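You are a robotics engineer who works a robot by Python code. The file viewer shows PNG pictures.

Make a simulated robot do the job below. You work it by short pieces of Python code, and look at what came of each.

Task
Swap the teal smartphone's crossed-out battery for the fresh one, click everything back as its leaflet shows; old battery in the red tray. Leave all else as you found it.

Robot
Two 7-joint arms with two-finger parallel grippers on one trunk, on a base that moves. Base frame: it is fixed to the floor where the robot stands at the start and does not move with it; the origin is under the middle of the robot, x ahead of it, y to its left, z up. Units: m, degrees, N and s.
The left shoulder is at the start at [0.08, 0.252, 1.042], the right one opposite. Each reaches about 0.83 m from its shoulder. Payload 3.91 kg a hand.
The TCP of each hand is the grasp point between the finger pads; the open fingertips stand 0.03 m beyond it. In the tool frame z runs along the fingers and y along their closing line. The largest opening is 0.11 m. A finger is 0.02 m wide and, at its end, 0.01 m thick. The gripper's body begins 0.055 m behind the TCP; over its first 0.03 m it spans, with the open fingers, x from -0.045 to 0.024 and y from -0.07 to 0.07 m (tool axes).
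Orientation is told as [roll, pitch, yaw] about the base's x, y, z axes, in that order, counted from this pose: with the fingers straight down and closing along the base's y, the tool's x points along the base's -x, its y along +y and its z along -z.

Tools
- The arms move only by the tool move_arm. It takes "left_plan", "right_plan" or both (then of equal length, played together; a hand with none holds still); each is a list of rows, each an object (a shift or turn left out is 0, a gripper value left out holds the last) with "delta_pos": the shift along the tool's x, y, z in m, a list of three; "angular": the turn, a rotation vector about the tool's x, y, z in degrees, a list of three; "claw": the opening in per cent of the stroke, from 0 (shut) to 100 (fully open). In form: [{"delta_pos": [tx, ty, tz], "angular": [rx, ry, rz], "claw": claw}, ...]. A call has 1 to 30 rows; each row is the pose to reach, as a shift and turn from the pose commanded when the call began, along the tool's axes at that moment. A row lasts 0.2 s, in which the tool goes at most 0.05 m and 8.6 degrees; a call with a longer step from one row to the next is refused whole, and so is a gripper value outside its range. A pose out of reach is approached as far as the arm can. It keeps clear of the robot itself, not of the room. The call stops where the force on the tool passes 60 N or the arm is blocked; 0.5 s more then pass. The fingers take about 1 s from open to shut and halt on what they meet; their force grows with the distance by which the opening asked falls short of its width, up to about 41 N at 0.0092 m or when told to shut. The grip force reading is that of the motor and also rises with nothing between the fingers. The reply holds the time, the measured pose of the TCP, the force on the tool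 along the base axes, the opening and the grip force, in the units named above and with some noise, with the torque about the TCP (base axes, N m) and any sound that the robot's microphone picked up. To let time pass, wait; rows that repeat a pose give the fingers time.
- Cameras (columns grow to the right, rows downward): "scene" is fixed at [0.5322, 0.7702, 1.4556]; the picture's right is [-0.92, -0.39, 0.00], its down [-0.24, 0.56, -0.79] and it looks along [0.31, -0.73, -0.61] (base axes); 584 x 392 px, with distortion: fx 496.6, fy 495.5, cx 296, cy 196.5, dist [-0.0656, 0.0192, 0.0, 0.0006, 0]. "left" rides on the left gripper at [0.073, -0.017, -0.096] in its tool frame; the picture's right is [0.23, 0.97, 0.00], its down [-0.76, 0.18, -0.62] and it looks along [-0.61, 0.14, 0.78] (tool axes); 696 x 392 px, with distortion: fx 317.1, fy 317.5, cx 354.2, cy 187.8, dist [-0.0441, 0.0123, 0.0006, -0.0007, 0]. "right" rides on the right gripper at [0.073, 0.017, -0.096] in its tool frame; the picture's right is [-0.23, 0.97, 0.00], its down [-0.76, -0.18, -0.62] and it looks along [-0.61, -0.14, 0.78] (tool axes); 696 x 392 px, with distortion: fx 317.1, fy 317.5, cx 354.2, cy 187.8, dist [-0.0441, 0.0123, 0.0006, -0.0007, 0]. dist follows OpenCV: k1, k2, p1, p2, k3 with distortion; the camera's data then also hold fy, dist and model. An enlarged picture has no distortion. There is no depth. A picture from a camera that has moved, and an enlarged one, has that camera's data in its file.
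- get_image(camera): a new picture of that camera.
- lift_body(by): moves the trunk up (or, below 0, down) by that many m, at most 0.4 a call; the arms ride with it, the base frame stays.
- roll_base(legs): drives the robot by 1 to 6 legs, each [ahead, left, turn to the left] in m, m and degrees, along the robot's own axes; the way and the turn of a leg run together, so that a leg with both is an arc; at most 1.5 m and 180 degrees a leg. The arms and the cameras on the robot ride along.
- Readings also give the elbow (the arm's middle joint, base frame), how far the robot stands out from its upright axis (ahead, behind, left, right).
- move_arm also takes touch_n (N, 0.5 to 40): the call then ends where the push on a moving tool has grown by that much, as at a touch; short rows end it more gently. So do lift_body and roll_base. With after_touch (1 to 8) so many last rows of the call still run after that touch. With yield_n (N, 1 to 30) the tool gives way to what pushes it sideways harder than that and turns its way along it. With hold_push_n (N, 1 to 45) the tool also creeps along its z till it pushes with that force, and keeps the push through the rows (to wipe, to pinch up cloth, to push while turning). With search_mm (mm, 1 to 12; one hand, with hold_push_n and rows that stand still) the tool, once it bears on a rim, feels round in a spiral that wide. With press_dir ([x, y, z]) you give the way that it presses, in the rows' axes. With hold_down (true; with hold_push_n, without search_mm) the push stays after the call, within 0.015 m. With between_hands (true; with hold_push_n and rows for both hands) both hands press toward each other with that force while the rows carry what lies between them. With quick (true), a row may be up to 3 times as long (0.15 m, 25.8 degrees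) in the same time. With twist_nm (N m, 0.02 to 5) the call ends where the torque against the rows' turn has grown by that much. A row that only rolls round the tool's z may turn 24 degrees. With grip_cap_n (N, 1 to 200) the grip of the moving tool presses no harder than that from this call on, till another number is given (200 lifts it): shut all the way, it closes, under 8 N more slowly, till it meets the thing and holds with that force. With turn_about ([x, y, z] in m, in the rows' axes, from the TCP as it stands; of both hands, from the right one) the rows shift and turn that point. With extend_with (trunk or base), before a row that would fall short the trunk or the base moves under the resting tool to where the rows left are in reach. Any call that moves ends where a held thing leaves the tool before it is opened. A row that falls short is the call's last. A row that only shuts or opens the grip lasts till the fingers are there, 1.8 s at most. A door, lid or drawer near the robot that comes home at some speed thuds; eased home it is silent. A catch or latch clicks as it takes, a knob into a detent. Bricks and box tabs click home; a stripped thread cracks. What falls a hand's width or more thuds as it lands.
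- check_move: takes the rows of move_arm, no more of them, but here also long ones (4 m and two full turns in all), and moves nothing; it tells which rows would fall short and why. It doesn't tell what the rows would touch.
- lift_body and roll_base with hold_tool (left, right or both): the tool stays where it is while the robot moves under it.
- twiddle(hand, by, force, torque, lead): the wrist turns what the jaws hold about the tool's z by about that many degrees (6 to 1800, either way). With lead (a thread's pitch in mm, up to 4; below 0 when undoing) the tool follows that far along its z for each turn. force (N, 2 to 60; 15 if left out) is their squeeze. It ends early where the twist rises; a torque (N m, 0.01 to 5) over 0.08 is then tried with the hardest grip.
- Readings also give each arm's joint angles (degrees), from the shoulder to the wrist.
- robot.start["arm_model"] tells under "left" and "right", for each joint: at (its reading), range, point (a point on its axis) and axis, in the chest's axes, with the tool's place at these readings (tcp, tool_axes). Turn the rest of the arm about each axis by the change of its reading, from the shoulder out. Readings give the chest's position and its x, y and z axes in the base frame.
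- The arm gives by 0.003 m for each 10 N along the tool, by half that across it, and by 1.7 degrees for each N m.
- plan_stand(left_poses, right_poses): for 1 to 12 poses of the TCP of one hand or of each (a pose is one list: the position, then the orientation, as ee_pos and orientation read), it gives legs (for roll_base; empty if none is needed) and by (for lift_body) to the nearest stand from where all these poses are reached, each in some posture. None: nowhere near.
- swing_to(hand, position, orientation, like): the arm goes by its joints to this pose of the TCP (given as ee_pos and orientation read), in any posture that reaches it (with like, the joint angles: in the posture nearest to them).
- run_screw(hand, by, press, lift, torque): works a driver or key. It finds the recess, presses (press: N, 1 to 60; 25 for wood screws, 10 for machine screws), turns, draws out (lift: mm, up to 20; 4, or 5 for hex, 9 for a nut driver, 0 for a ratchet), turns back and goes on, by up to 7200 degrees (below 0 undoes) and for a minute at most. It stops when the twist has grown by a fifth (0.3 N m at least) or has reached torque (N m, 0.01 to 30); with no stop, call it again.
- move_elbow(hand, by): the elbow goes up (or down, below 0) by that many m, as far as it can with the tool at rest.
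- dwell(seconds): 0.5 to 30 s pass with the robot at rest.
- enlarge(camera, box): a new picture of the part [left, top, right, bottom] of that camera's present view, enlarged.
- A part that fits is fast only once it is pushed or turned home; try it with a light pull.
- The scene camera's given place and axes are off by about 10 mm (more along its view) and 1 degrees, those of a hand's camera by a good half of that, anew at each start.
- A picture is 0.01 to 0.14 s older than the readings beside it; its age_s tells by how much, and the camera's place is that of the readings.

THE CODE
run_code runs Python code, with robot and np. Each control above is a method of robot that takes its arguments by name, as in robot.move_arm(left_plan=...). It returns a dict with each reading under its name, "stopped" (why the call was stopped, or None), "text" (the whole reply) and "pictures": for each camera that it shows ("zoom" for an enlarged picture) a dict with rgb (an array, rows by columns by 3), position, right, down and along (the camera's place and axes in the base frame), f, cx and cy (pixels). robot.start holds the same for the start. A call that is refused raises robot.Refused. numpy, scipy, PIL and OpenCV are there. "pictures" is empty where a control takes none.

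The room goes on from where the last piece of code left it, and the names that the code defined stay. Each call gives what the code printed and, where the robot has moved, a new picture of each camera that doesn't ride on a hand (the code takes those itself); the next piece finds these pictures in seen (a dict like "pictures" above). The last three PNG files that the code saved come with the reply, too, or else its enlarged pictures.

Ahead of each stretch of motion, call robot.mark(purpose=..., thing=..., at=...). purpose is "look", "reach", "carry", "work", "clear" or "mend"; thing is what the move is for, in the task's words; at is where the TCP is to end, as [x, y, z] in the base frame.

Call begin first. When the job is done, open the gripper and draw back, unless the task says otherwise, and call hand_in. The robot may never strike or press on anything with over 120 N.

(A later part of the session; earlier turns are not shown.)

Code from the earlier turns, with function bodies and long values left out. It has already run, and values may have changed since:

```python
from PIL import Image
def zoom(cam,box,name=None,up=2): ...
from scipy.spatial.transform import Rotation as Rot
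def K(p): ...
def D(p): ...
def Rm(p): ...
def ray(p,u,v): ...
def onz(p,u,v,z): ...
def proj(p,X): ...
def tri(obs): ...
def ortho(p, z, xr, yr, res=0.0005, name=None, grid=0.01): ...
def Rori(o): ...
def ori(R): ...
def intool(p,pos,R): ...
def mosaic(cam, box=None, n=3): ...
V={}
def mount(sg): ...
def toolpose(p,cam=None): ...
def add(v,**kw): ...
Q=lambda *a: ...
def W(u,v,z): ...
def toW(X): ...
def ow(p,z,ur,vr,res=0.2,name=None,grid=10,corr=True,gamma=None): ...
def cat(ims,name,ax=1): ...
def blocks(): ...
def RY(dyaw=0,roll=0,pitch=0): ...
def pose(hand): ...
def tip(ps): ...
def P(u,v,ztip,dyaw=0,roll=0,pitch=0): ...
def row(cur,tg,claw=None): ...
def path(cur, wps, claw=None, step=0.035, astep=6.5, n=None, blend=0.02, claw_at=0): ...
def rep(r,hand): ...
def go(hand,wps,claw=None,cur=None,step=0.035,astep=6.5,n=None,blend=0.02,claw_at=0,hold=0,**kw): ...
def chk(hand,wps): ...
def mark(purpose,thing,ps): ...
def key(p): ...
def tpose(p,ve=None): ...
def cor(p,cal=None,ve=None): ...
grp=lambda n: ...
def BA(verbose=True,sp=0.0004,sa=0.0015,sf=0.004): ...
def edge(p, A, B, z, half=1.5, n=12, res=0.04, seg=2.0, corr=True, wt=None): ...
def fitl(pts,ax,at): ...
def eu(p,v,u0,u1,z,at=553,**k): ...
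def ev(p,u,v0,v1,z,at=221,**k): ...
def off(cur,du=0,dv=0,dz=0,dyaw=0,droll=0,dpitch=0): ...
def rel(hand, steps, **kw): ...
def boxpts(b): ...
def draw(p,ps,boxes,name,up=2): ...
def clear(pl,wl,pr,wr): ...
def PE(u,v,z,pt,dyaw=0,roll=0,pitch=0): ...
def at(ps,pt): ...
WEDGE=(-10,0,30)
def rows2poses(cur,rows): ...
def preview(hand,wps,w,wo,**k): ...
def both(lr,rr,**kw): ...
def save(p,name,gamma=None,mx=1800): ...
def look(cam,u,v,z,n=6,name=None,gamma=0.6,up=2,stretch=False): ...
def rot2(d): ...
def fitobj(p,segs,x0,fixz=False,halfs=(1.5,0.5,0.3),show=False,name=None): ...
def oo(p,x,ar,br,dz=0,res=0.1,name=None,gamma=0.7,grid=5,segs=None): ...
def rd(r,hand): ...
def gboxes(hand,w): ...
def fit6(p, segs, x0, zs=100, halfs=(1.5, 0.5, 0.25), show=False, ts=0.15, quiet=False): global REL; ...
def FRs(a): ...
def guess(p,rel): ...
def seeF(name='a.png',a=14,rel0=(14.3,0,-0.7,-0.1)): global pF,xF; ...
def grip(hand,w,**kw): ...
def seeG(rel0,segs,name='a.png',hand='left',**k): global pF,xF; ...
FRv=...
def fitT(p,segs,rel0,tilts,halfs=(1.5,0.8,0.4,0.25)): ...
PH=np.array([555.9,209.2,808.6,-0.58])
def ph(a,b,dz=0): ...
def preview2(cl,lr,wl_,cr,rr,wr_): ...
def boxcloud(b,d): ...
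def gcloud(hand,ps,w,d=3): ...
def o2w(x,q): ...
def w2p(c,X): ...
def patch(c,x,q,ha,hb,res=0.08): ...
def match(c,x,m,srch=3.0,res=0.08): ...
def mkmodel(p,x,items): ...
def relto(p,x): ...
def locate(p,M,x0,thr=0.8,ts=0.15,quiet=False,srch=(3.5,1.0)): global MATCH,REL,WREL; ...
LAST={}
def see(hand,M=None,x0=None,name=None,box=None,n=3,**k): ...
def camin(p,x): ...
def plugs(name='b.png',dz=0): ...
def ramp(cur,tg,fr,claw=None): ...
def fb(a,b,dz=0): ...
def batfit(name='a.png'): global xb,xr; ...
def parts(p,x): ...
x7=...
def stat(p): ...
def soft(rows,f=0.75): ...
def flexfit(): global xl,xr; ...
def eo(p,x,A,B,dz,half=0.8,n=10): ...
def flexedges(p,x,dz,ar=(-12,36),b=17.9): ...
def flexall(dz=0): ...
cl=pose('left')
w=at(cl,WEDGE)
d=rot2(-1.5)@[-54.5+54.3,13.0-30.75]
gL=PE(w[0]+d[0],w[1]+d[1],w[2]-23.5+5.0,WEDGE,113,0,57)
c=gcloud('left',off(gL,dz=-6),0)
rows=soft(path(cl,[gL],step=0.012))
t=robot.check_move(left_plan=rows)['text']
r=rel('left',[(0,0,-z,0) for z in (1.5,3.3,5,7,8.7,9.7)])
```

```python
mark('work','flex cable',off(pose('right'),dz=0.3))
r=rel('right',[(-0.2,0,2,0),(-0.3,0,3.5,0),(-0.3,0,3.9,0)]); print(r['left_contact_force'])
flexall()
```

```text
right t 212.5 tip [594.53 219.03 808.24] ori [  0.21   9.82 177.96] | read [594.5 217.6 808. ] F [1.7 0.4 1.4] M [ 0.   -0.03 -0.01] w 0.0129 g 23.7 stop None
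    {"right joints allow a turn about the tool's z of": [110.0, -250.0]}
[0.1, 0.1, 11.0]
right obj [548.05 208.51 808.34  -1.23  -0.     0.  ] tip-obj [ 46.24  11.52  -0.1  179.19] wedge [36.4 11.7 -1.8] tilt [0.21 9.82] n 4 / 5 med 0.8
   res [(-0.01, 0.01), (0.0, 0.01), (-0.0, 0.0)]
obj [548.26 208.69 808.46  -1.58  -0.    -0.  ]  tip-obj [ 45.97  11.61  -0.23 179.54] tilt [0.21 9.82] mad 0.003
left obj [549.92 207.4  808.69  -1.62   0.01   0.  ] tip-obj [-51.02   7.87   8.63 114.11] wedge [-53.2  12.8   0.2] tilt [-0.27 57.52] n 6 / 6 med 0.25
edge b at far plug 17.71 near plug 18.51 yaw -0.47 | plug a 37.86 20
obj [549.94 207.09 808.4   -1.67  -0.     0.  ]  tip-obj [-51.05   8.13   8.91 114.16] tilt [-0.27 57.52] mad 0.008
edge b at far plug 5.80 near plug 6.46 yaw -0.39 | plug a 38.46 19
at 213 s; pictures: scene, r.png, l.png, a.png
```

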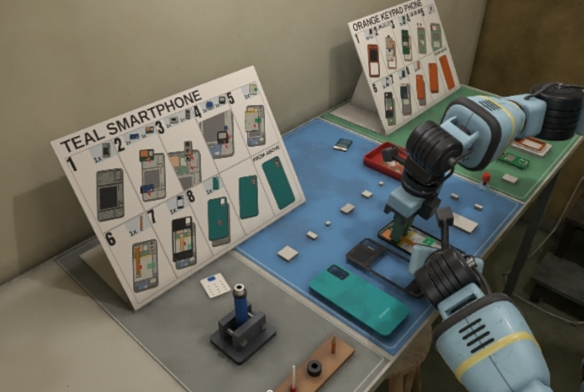

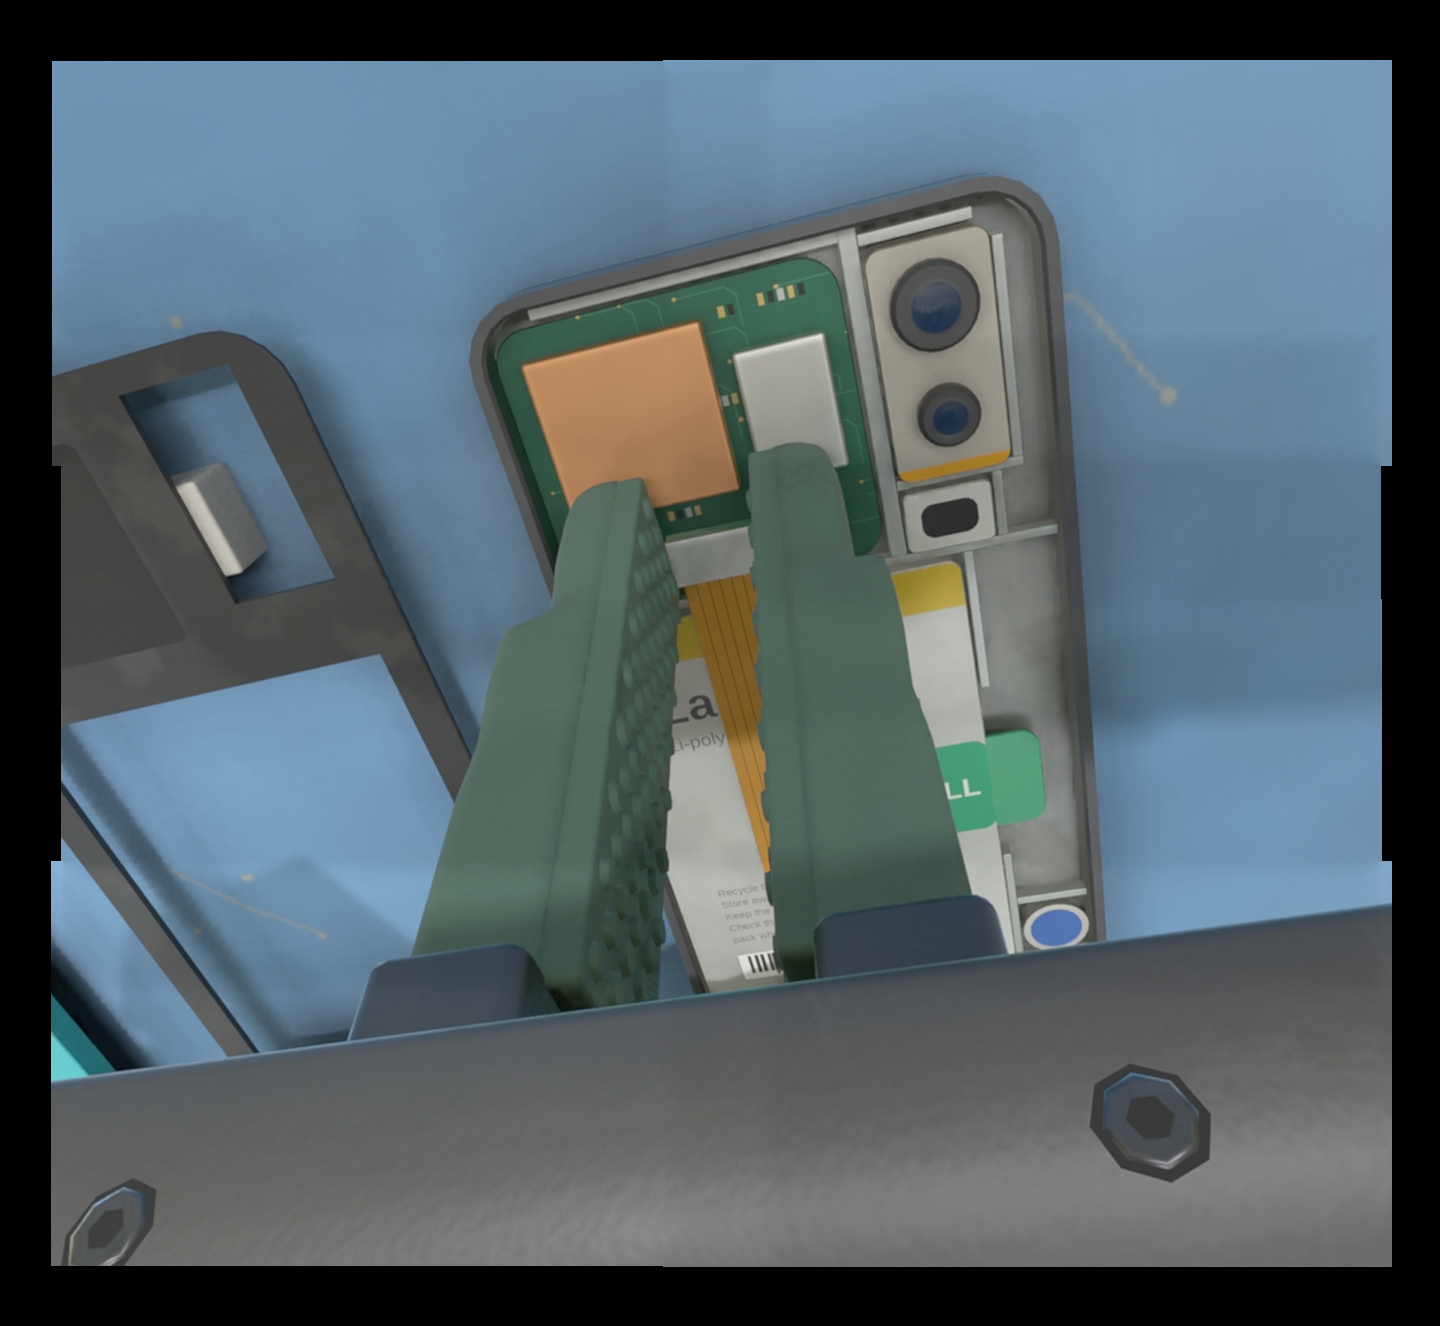

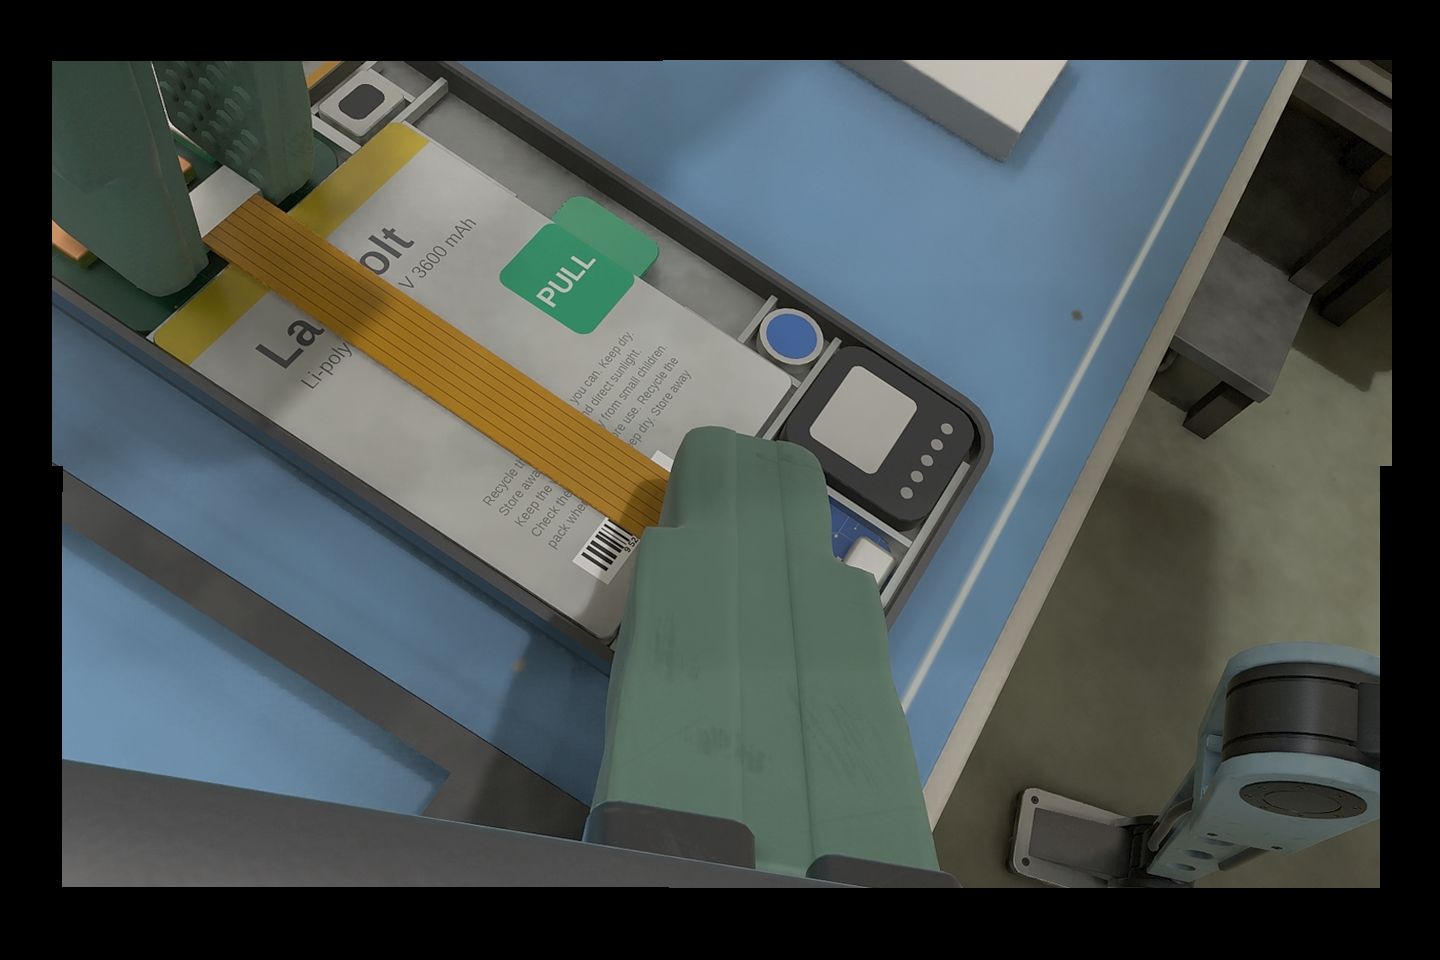

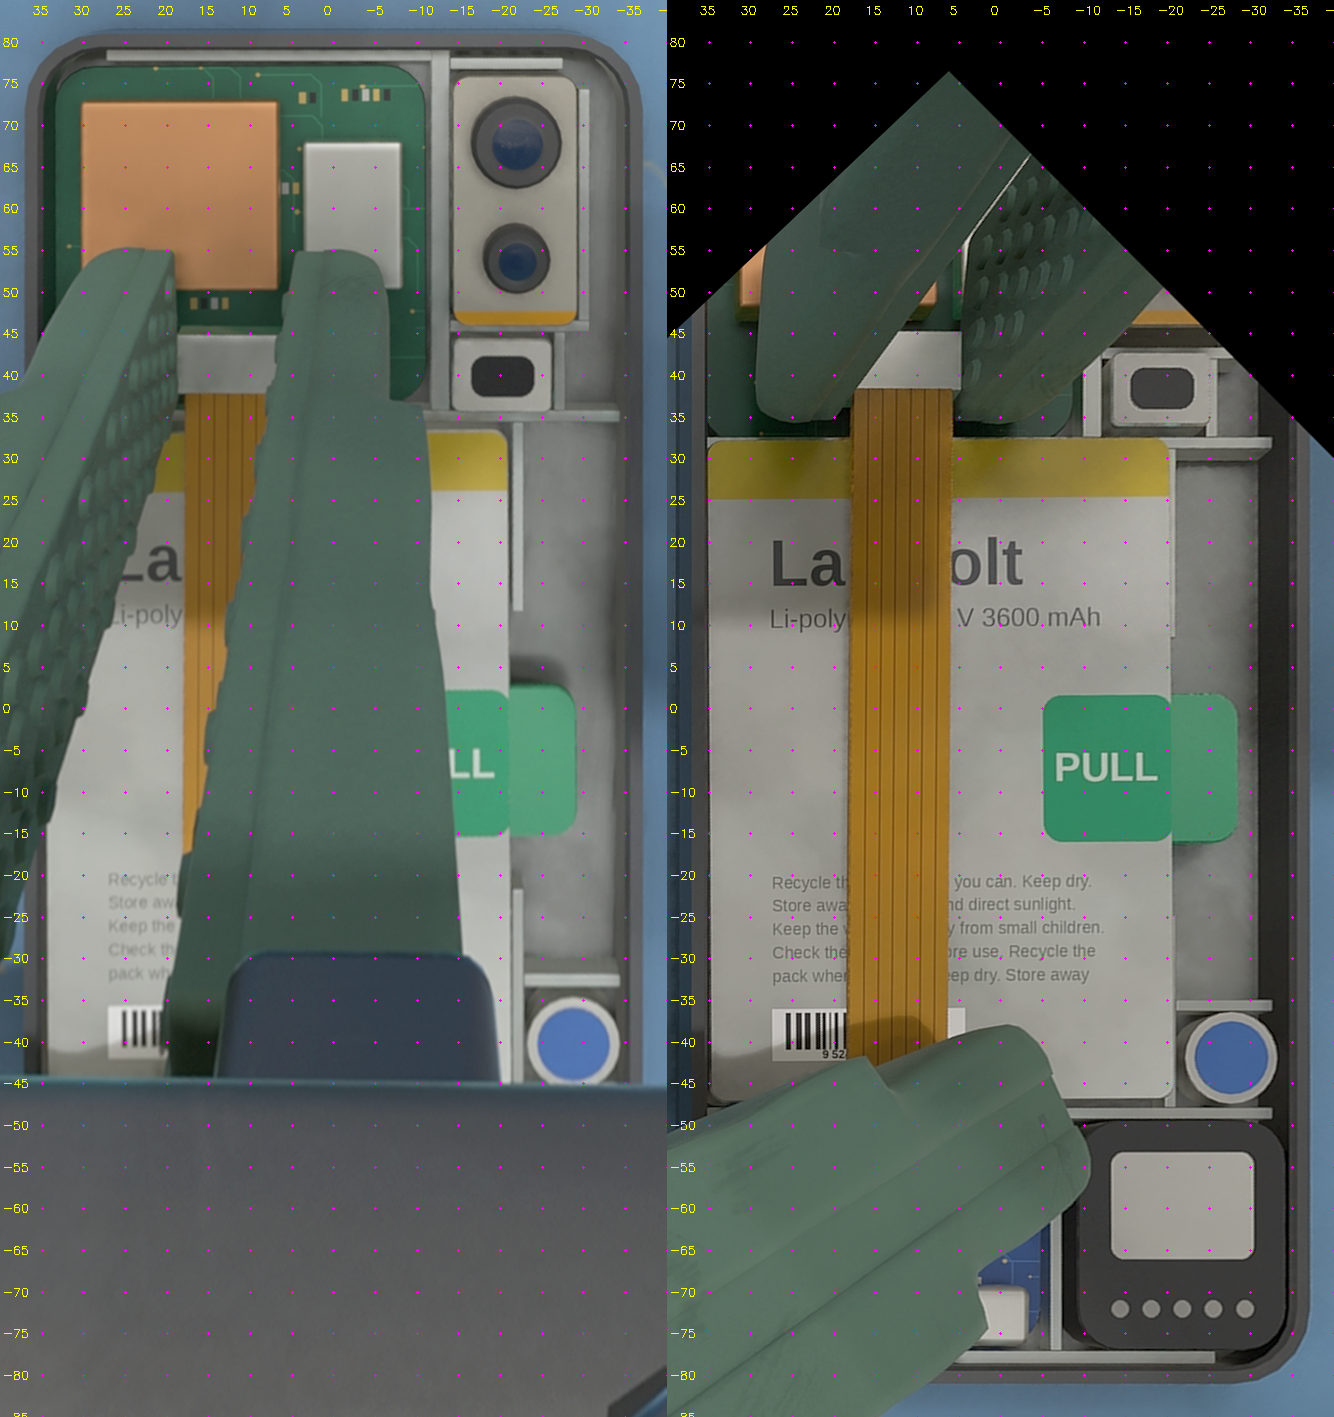

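```python
r=rel('right',[(0.2,0,1.4,0),(0.4,0,2.2,0)]); print(r['left_contact_force'])
flexall()
import os
q=look('left',*ph(38,12,0),n=6,name='l.png'); save(LAST['right'],'r.png',0.7); 
```

```text
right t 213.4 tip [594.5  217.92 808.6 ] ori [  0.15   9.76 177.96] | read [594.  217.6 808.1] F [ 0.5  0.9 -4.3] M [ 0.02 -0.09 -0.04] w 0.0129 g 23.9 stop None
    {"right joints allow a turn about the tool's z of": [90.0, -250.0]}
[0.4, 0.1, 10.3]
right obj [547.98 207.62 808.61  -1.53  -0.     0.  ] tip-obj [ 46.22  11.54  -0.01 179.49] wedge [36.4 11.6 -1.7] tilt [0.15 9.76] n 4 / 5 med 0.59
   res [(-0.0, 0.02), (0.0, 0.01), (-0.0, 0.02)]
obj [548.19 207.9  808.88  -1.97   0.     0.  ]  tip-obj [ 45.94  11.6   -0.28 179.93] tilt [0.15 9.76] mad 0.001
left obj [549.73 206.96 809.3   -2.23   0.01   0.  ] tip-obj [-50.73   7.92   8.14 114.73] wedge [-53.   12.8  -0.3] tilt [-0.28 57.54] n 6 / 6 med 0.43
edge b at far plug 17.73 near plug 18.13 yaw -0.24 | plug a 37.88 17
obj [549.75 206.54 808.85  -2.27   0.     0.  ]  tip-obj [-50.78   8.29   8.59 114.77] tilt [-0.28 57.54] mad 0.025
edge b at far plug 5.72 near plug 6.47 yaw -0.44 | plug a 38.46 19
at 213 s; pictures: scene, a.png, l.png, r.png
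```

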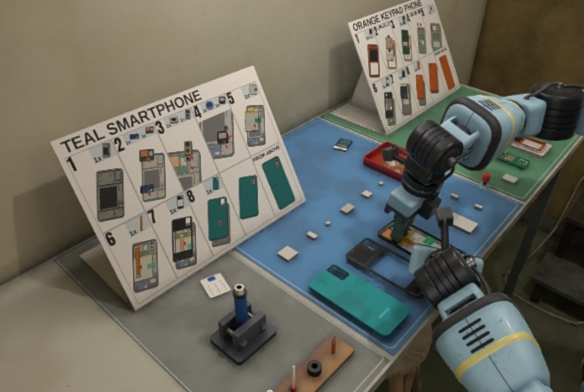

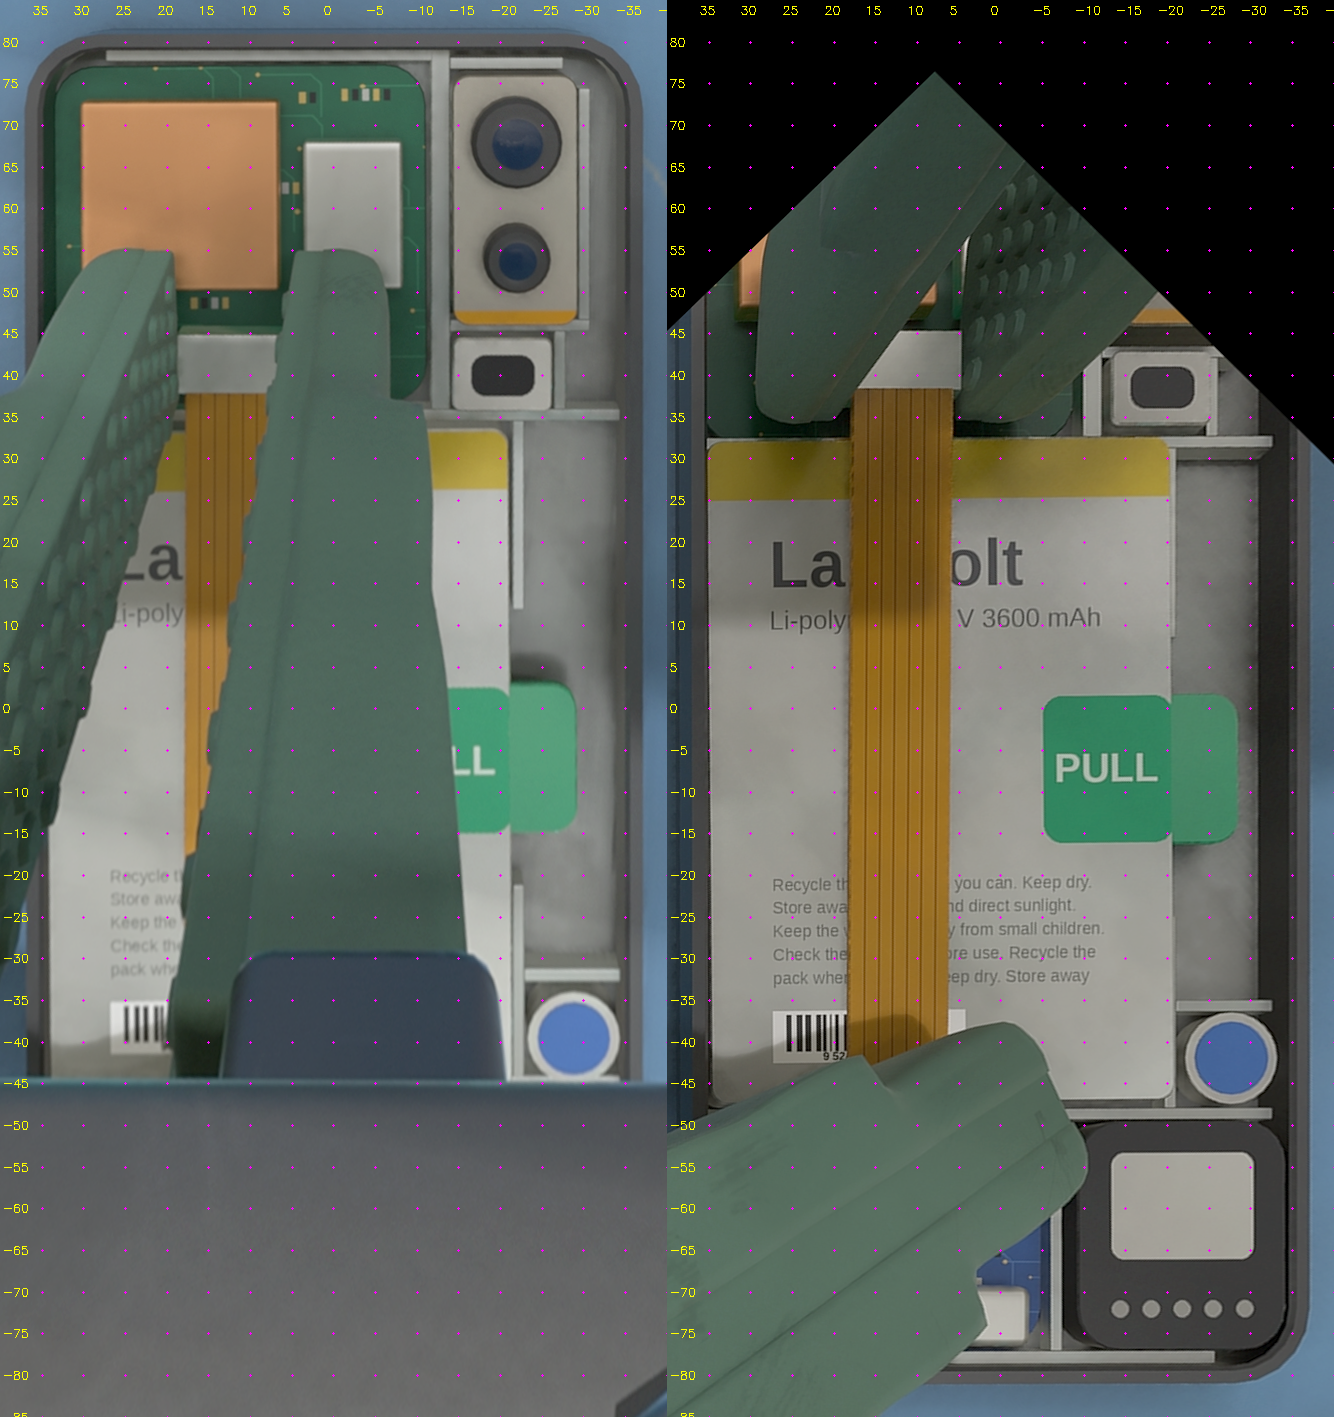

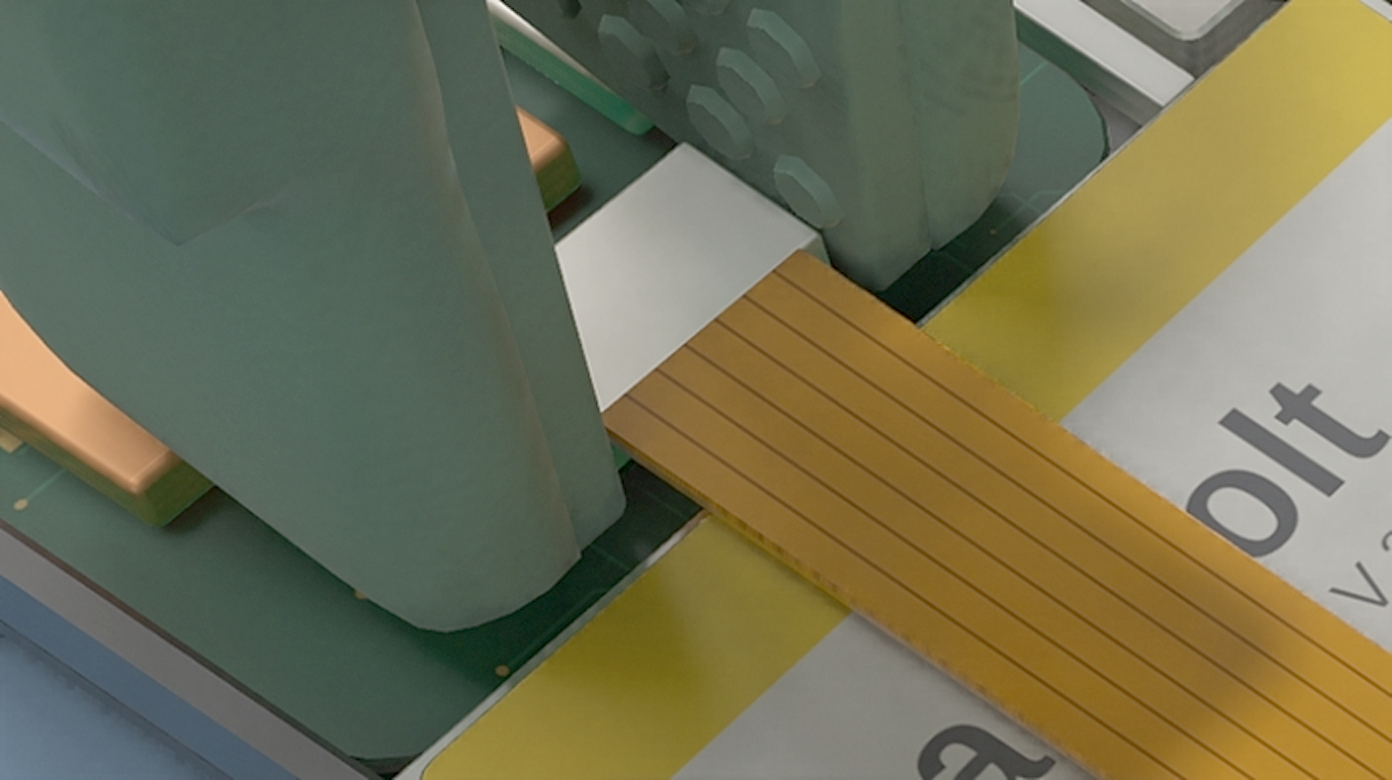

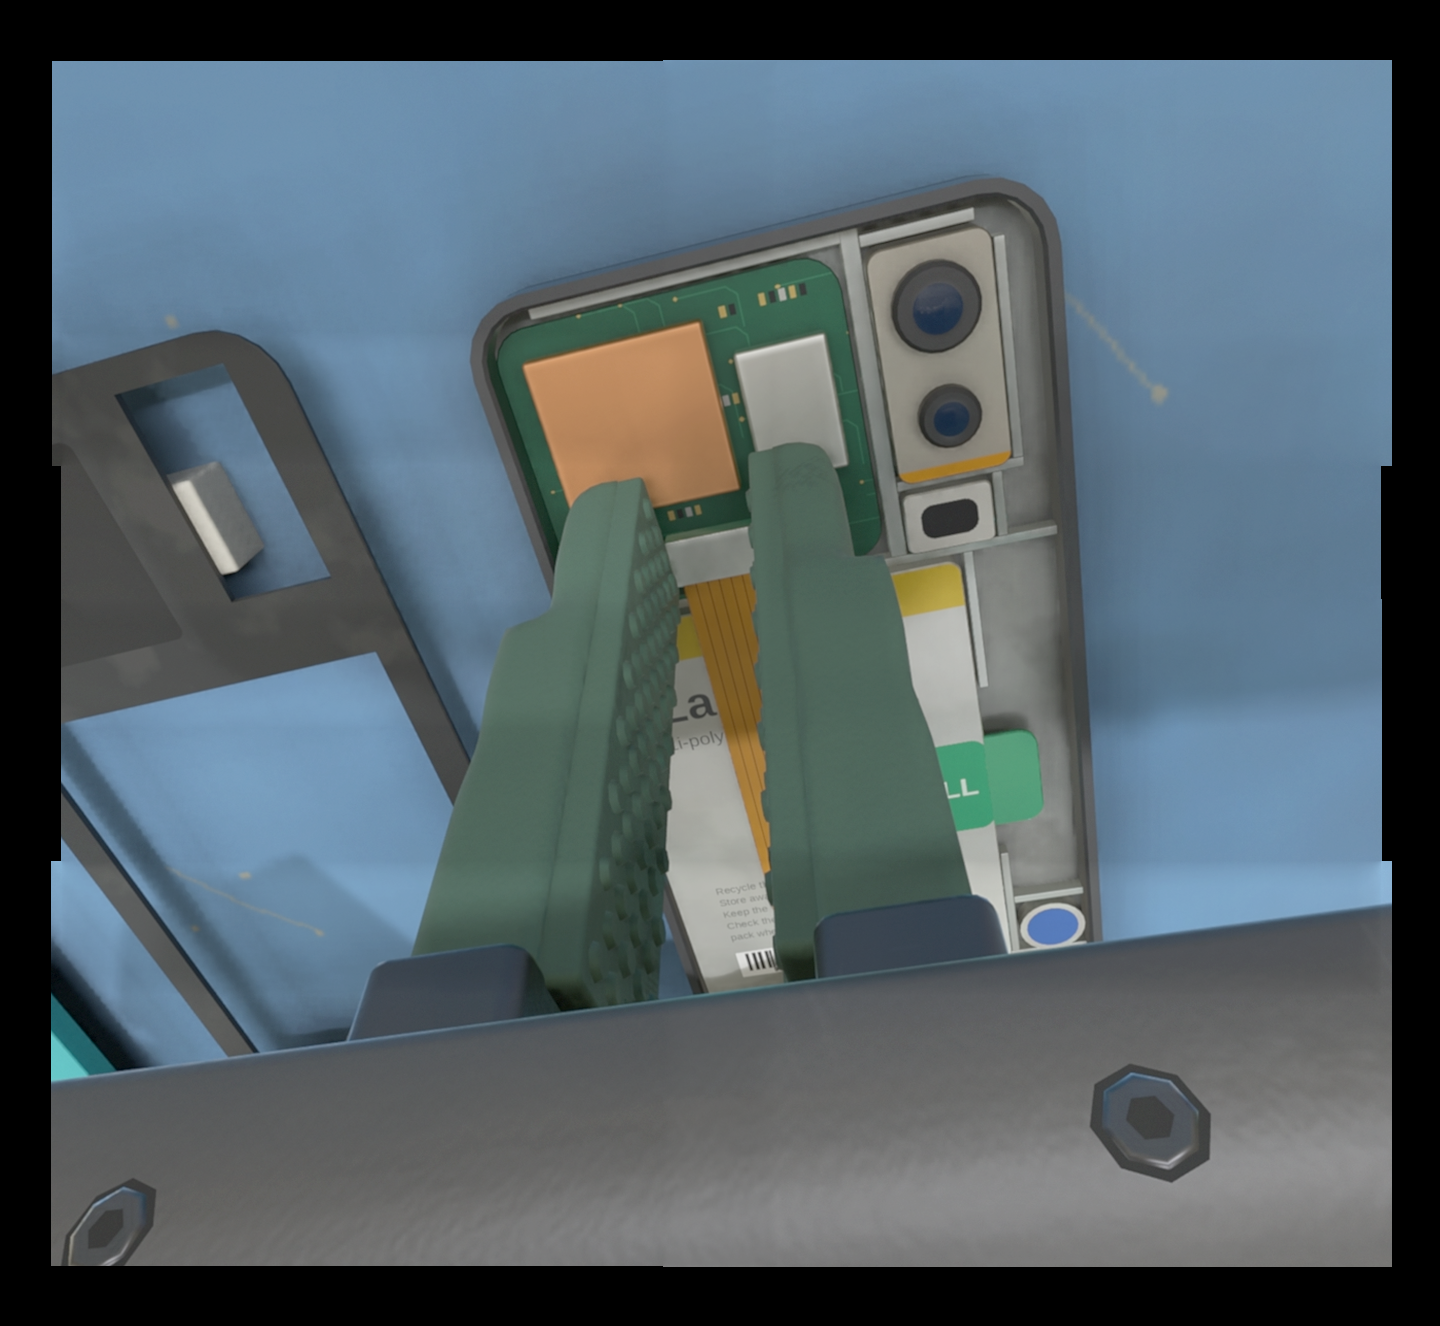

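```python
mark('clear','flex cable',pose('right'))
r=rel('right',[(0,0.4,-1.6,0),(0,0.4,-1.6,0,19)],grip_cap_n=200)
PH[:]=[548.9,207.4,808.5,-2.0]
cr=pose('right'); cl=pose('left'); cl=(cl[0]+W(-0.5,0.5,-6),RY(113,0,57))
gR=PE(*ph(-10,-88,25),WEDGE,-92,0,57)
gL=P(563.5,301.7,818,-0.35)
def between(a,b,f,d): return (a[0]*(1-f)+b[0]*f+W(*d),(Rot.from_matrix(a[1])*Rot.from_rotvec(f*Rot.from_matrix(a[1].T@b[1]).as_rotvec())).as_matrix())
n=20
rr=path(cr,[off(cr,dz=18),off(between(cr,gR,0.15,(0,0,0)),dv=-75,dz=20),off(between(cr,gR,0.55,(0,0,0)),dv=-55,dz=12),gR],claw=0,claw_at=4,n=n,blend=0.015,astep=7.5)
lr=path(cl,[off(cl,dz=24),between(cl,gL,0.35,(-10,25,18)),between(cl,gL,0.93,(4,5,16)),gL],claw=86,claw_at=5,n=n,blend=0.012,astep=7.5)
for pL,pR in zip(rows2poses(cl,lr),rows2poses(cr,rr)):
    print(tip(pL).round(0),tip(pR).round(0),clear(pL,86,pR,19)[0],int(gcloud('left',pL,86,8)[:,2].min()),int(gcloud('right',pR,19,8)[:,2].min()))
print(robot.check_move(left_plan=lr,right_plan=rr)['text'])
print(FRv)
```

```text
right t 214.1 tip [594.66 218.6  808.2 ] ori [  0.17   9.87 178.21] | read [595.1 219.  808.9] F [0.7 0.3 0.3] M [0. 0. 0.] w 0.0187 g 0.1 stop None
    {"right joints allow a turn about the tool's z of": [90.0, -250.0]}
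[499. 217. 821.] [595. 219. 817.] 30.2 812 815
[499. 222. 833.] [594. 204. 827.] 27.8 822 824
[500. 230. 834.] [592. 178. 829.] 40.9 821 825
[501. 238. 833.] [591. 152. 831.] 66.5 818 826
[502. 246. 832.] [588. 134. 832.] 86.9 815 827
[503. 254. 831.] [586. 128. 833.] 95.7 813 827
[505. 262. 831.] [583. 125. 833.] 100.5 811 826
[508. 267. 830.] [580. 122. 834.] 102.7 810 826
[512. 271. 830.] [577. 120. 835.] 102.7 810 826
[517. 275. 830.] [573. 119. 836.] 101.9 810 827
[522. 278. 830.] [570. 118. 836.] 101.3 811 827
[527. 281. 830.] [566. 118. 837.] 101.4 812 827
[533. 284. 830.] [562. 118. 838.] 102.2 814 828
[538. 288. 830.] [558. 119. 839.] 103.9 816 828
[544. 291. 831.] [554. 121. 839.] 106.4 819 829
[550. 295. 831.] [550. 122. 840.] 109.2 822 830
[556. 298. 831.] [545. 123. 841.] 111.5 824 831
[561. 300. 828.] [540. 124. 841.] 113.1 824 832
[563. 301. 821.] [537. 125. 842.] 112.8 820 833
[563. 302. 818.] [536. 125. 842.] 112.6 817 833
every row is in reach
[(-30, 36.8, 2, 36.8, 0), (36, 36.8, 66, 36.8, 0), (-34, -36.8, 0, -36.8, 0), (42, -36.8, 66, -36.8, 0), (33.05, -29, 33.05, 3, 0), (33.05, 19, 33.05, 29, 0), (80.65, -10, 80.65, 25, 0)]
at 214 s; pictures: scene
```

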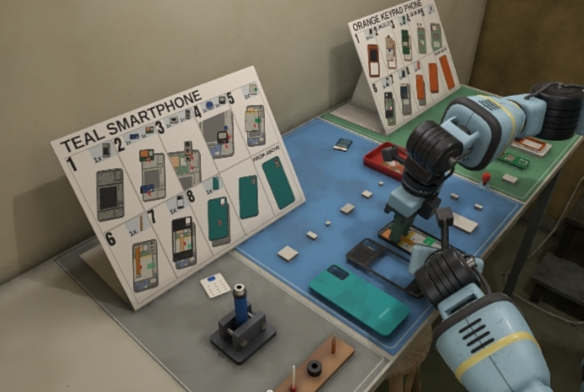

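```python
n=18
rr=path(cr,[off(cr,dz=18),off(between(cr,gR,0.15,(0,0,0)),dv=-75,dz=20),off(between(cr,gR,0.55,(0,0,0)),dv=-55,dz=12),gR],claw=0,claw_at=4,n=n,blend=0.015,astep=7.5)
lr=path(cl,[off(cl,dz=26),between(cl,gL,0.35,(-6,22,34)),between(cl,gL,0.93,(4,5,20)),gL],claw=86,claw_at=9,n=n,blend=0.012,astep=7.5)
lo=[int(gcloud('left',pL,86,8)[:,2].min()) for pL in rows2poses(cl,lr)]; cc=[float(clear(pL,86,pR,19)[0]) for pL,pR in zip(rows2poses(cl,lr),rows2poses(cr,rr))]
def maxstep(rows):
    R=[Rot.identity()]+[Rot.from_rotvec(r_['angular'],degrees=True) for r_ in rows]; D=np.array([[0,0,0]]+[r_['delta_pos'] for r_ in rows])
    return max(np.degrees((a.inv()*b).magnitude()) for a,b in zip(R,R[1:])),np.linalg.norm(np.diff(D,axis=0),axis=1).max()
while maxstep(lr)[0]>8.5:
    n+=1
    lr=path(cl,[off(cl,dz=26),between(cl,gL,0.35,(-6,22,34)),between(cl,gL,0.93,(4,5,20)),gL],claw=86,claw_at=9,n=n,blend=0.012,astep=7.5)
print(lo,cc,n,maxstep(lr),maxstep(rr))
t=robot.check_move(left_plan=lr,right_plan=rr+[rr[-1]]*(n-len(rr)))['text']; print(t)
if 'every row' in t and min(lo[1:])>=816 and min(cc)>20:
    mark('reach','inner frame',gL)
    r=both(lr,rr)
    p=mosaic('left',[100,0,696,330],3); LAST['left']=p; save(p,'l.png',0.7)
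    x=see('right',name='r.png',ts=0.05)
```

```text
[814, 826, 826, 826, 825, 825, 825, 824, 823, 823, 823, 824, 825, 827, 829, 828, 821, 817] [30.2, 26.9, 45.3, 75.6, 89.3, 95.5, 98.9, 101.5, 100.8, 100.3, 100.6, 101.8, 104.2, 107.8, 111.3, 113.2, 112.8, 112.6] 18 (np.float64(7.883282274253275), np.float64(0.015753620934657372)) (np.float64(6.669137208965652), np.float64(0.03112264030176785))
every row is in reach
left t 218.3 tip [562.92 301.37 816.78] ori [-0.1   0.07 -0.37] | read [561.5 301.  816.1] F [ 0.5  0.3 -1.5] M [-0.01 -0.01  0.  ] w 0.086 g 0.1 stop None
    {"left joints allow a turn about the tool's z of": [20.0, -320.0], "right joints allow a turn about the tool's z of": [180.0, -150.0]}
right t 218.3 tip [535.57 124.6  841.89] ori [ -0.15  57.02 -92.23] | read [535.5 126.4 840.3] F [-0.4 -0.3  0.4] M [-0.01 -0.03  0.  ] w 0.0003 g 32.2 stop None
    {"left joints allow a turn about the tool's z of": [20.0, -320.0], "right joints allow a turn about the tool's z of": [180.0, -150.0]}
right obj [547.83 207.53 808.71  -1.73   0.01  -0.06] tip-obj [ -9.75 -83.26  33.09 -90.5 ] wedge [ -9.8 -88.7  24.7] tilt [-0.15 57.02] n 16 / 18 med 0.35
at 218 s; pictures: scene, l.png, r.png
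```

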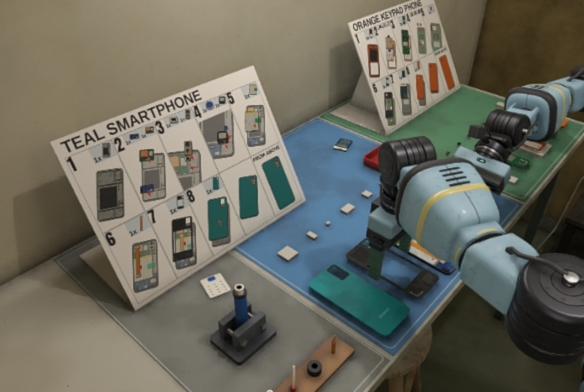

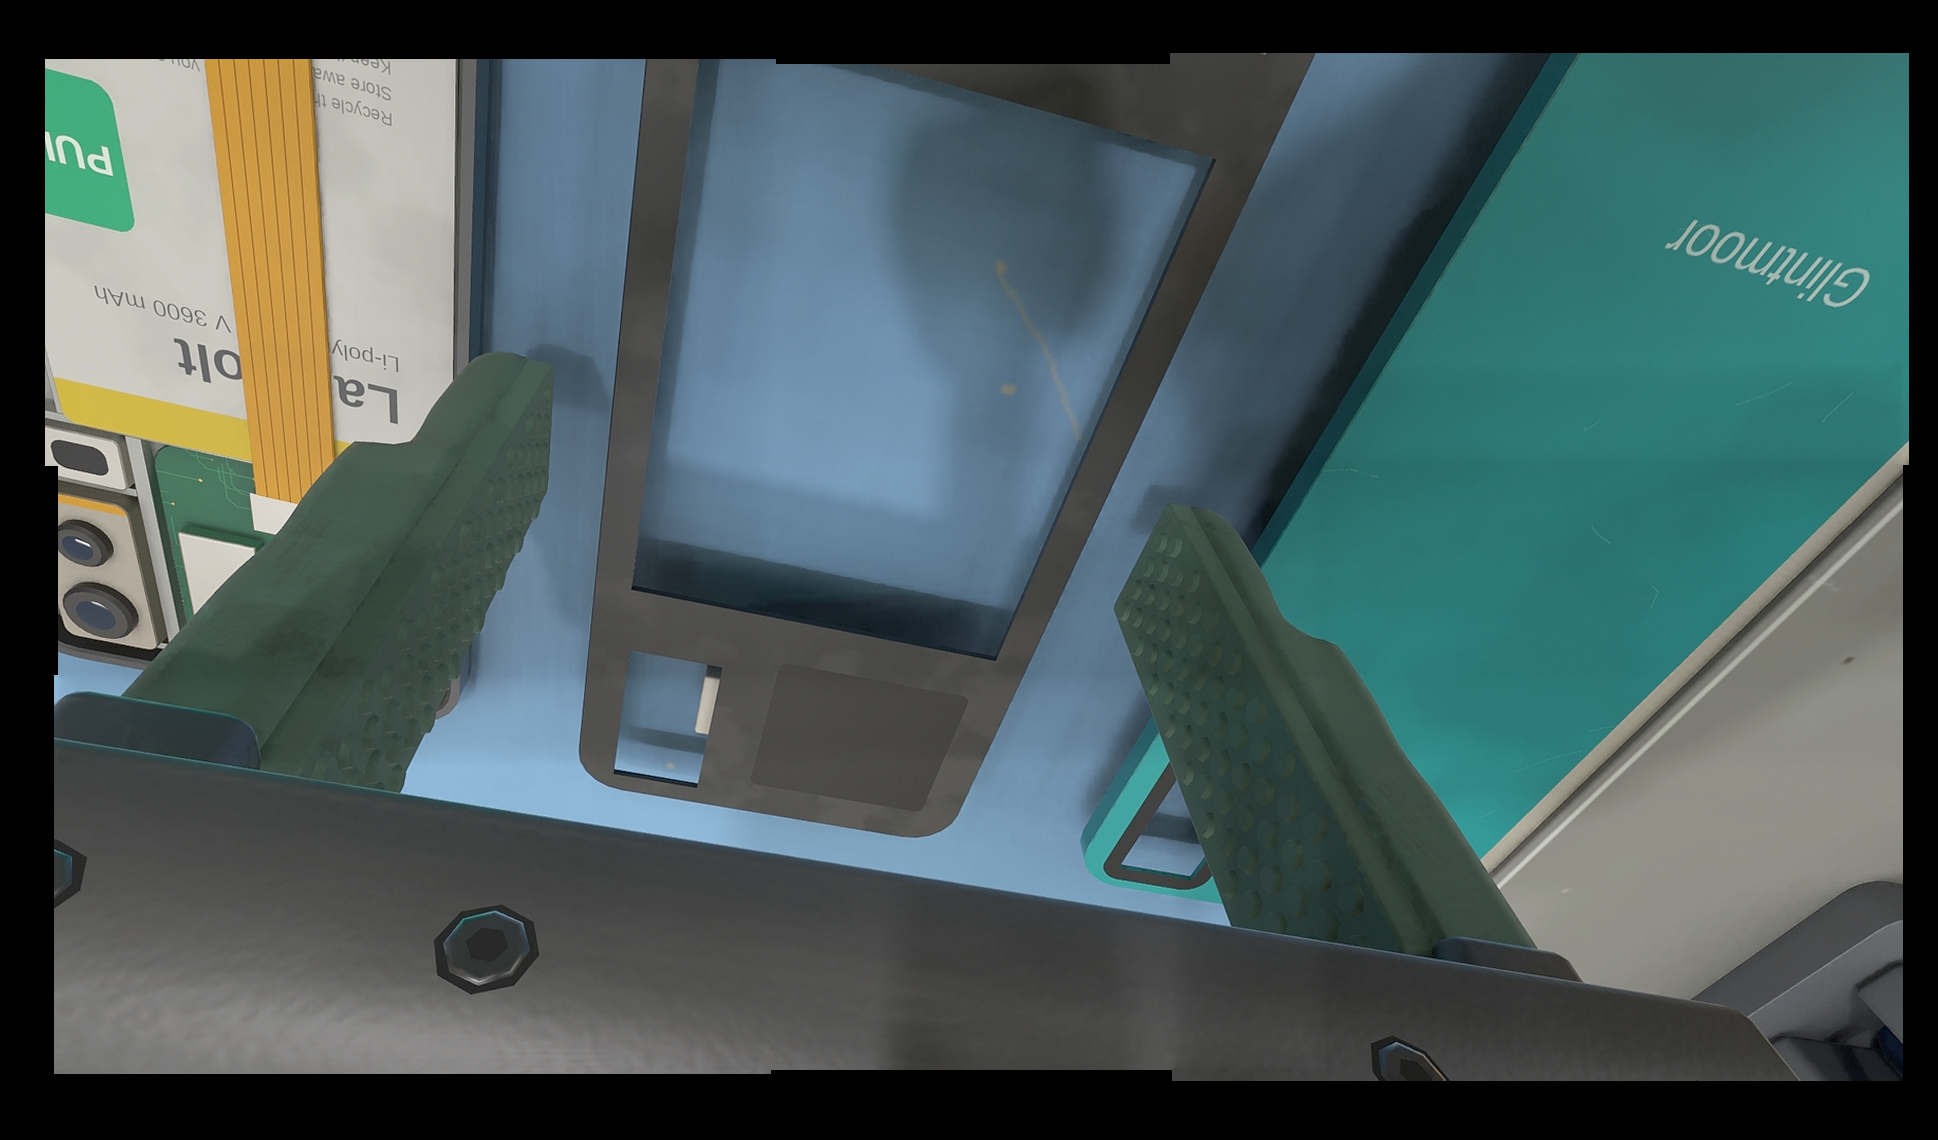

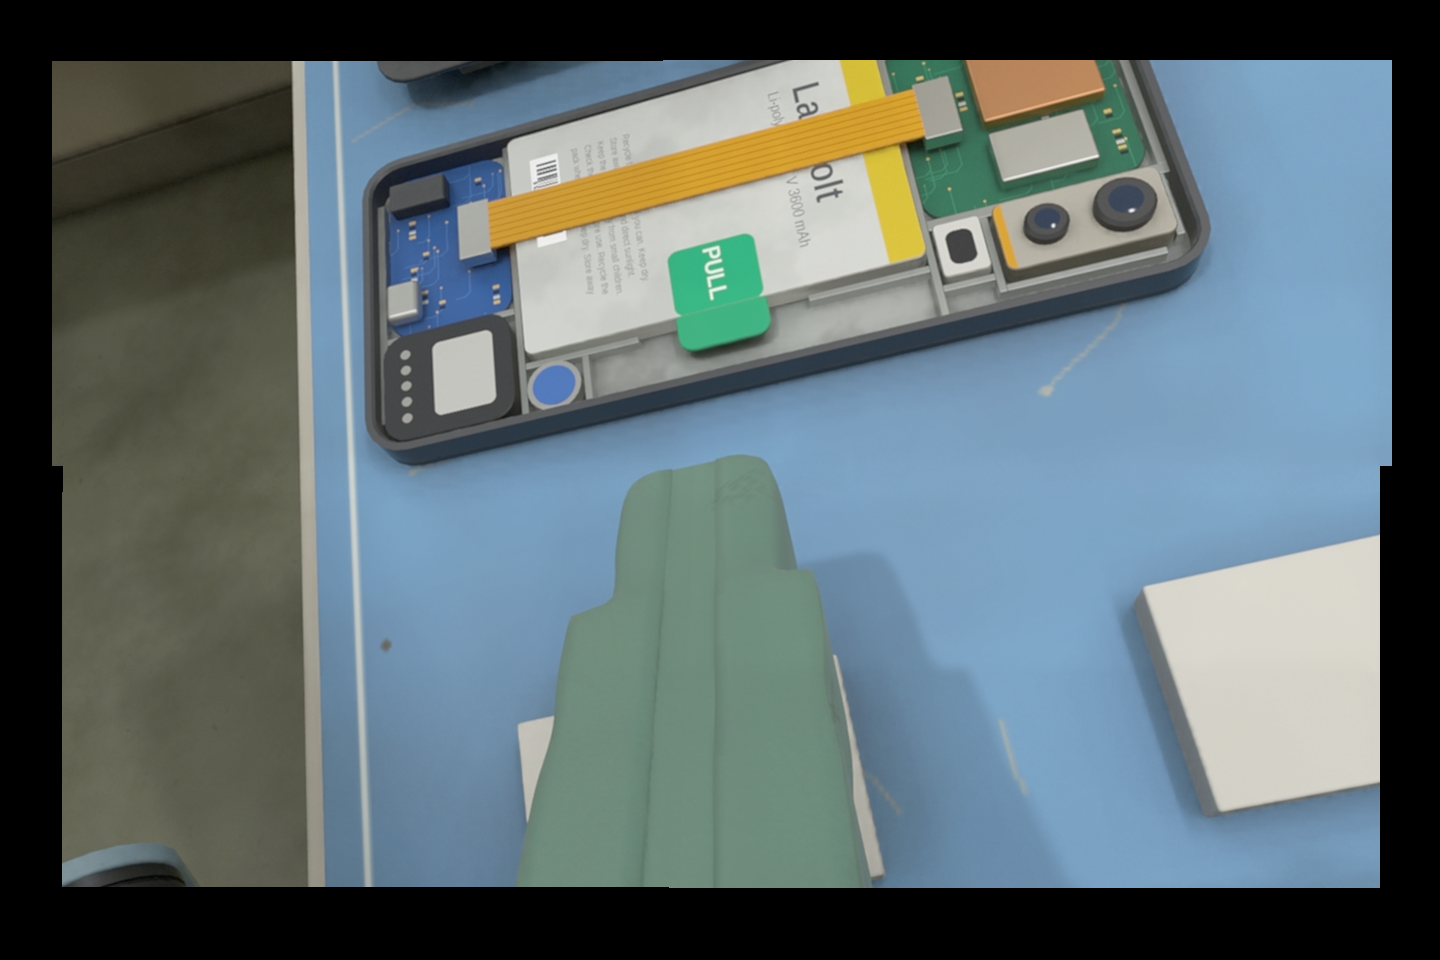

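```python
V['r13']=LAST['right']; V['l18']=LAST['left']
RIM3=[(-70,37.1,5,37.1,0),(81,-26,81,18,0),(-81,-26,-81,26,0),(-68,-35.3,-52,-35.3,0),(-32,-35.3,68,-35.3,0)]
xr=fit6(V['r13'],RIM3,x,show=True,halfs=(0.6,0.3),ts=0.05); parts(V['r13'],xr); XR13=xr.copy()
a=oo(V['r13'],xr,(-85,85),(-40,40),0,0.12); b=oo(V['r7'],x7,(-85,85),(-40,40),0,0.12)
Image.fromarray(np.hstack([a,b])).save('a.png')
FRA=[(-44,36.8,-12,36.8,0),(22,36.8,66,36.8,0),(-34,-36.8,-12,-36.8,0),(22,-36.8,66,-36.8,0),(33.05,-29,33.05,29,0),(80.65,-20,80.65,25,0),(-46.9,-8,-46.9,29,0)]
xf=fit6(V['l18'],FRA,[559.5,301.7,811.3,-0.35],halfs=(3,1,0.4,0.25),ts=0.05,show=True)
oo(V['l18'],xf,(-60,90),(-60,75),0,0.15,'b.png',segs=FRA);
```

```text
res [(-0.0, 0.01), (-0.01, 0.12), (-0.0, 0.02), (0.02, 0.03), (-0.0, 0.03)]
obj [547.91 207.32 808.82  -1.77   0.07  -0.03]  tip-obj [ -9.78 -83.07  33.05 -90.46] tilt [-0.15 57.02] mad 0.008
{'flash': [0.05, 0.14], 'spk1': [-0.07, 0.19], 'spk2': [-0.1, 0.1], 'spk3': [-0.06, 0.12], 'spk4': [-0.1, 0.17], 'dots': [-0.09, 0.12], 'smd1': [-0.16, 0.16], 'smd2': [-0.17, 0.09], 'via': [-0.17, 0.06], 'via2': [-0.19, 0.05], 'cam': [0.28, 0.37], 'si': [-0.09, 0.07], 'b1': [-0.11, 0.02], 'b2': [-0.11, 0.16], 'b3': [0.25, -0.03], 'b4': [0.16, 0.16], 'b5': [0.08, 0.12], 'via3': [-0.23, -0.05]}
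   res [(-0.02, 0.01), (-0.0, 0.02), (0.02, 0.0), (-0.0, 0.02), (-0.03, 0.03), (0.01, 0.02), (0.02, 0.01)]
obj [557.93 301.57 811.94  -0.27   0.11   0.03]  tip-obj [ 4.99 -0.17  4.83 -0.1 ] tilt [-0.1   0.07] mad 0.019
at 218 s; pictures: a.png, b.png
```

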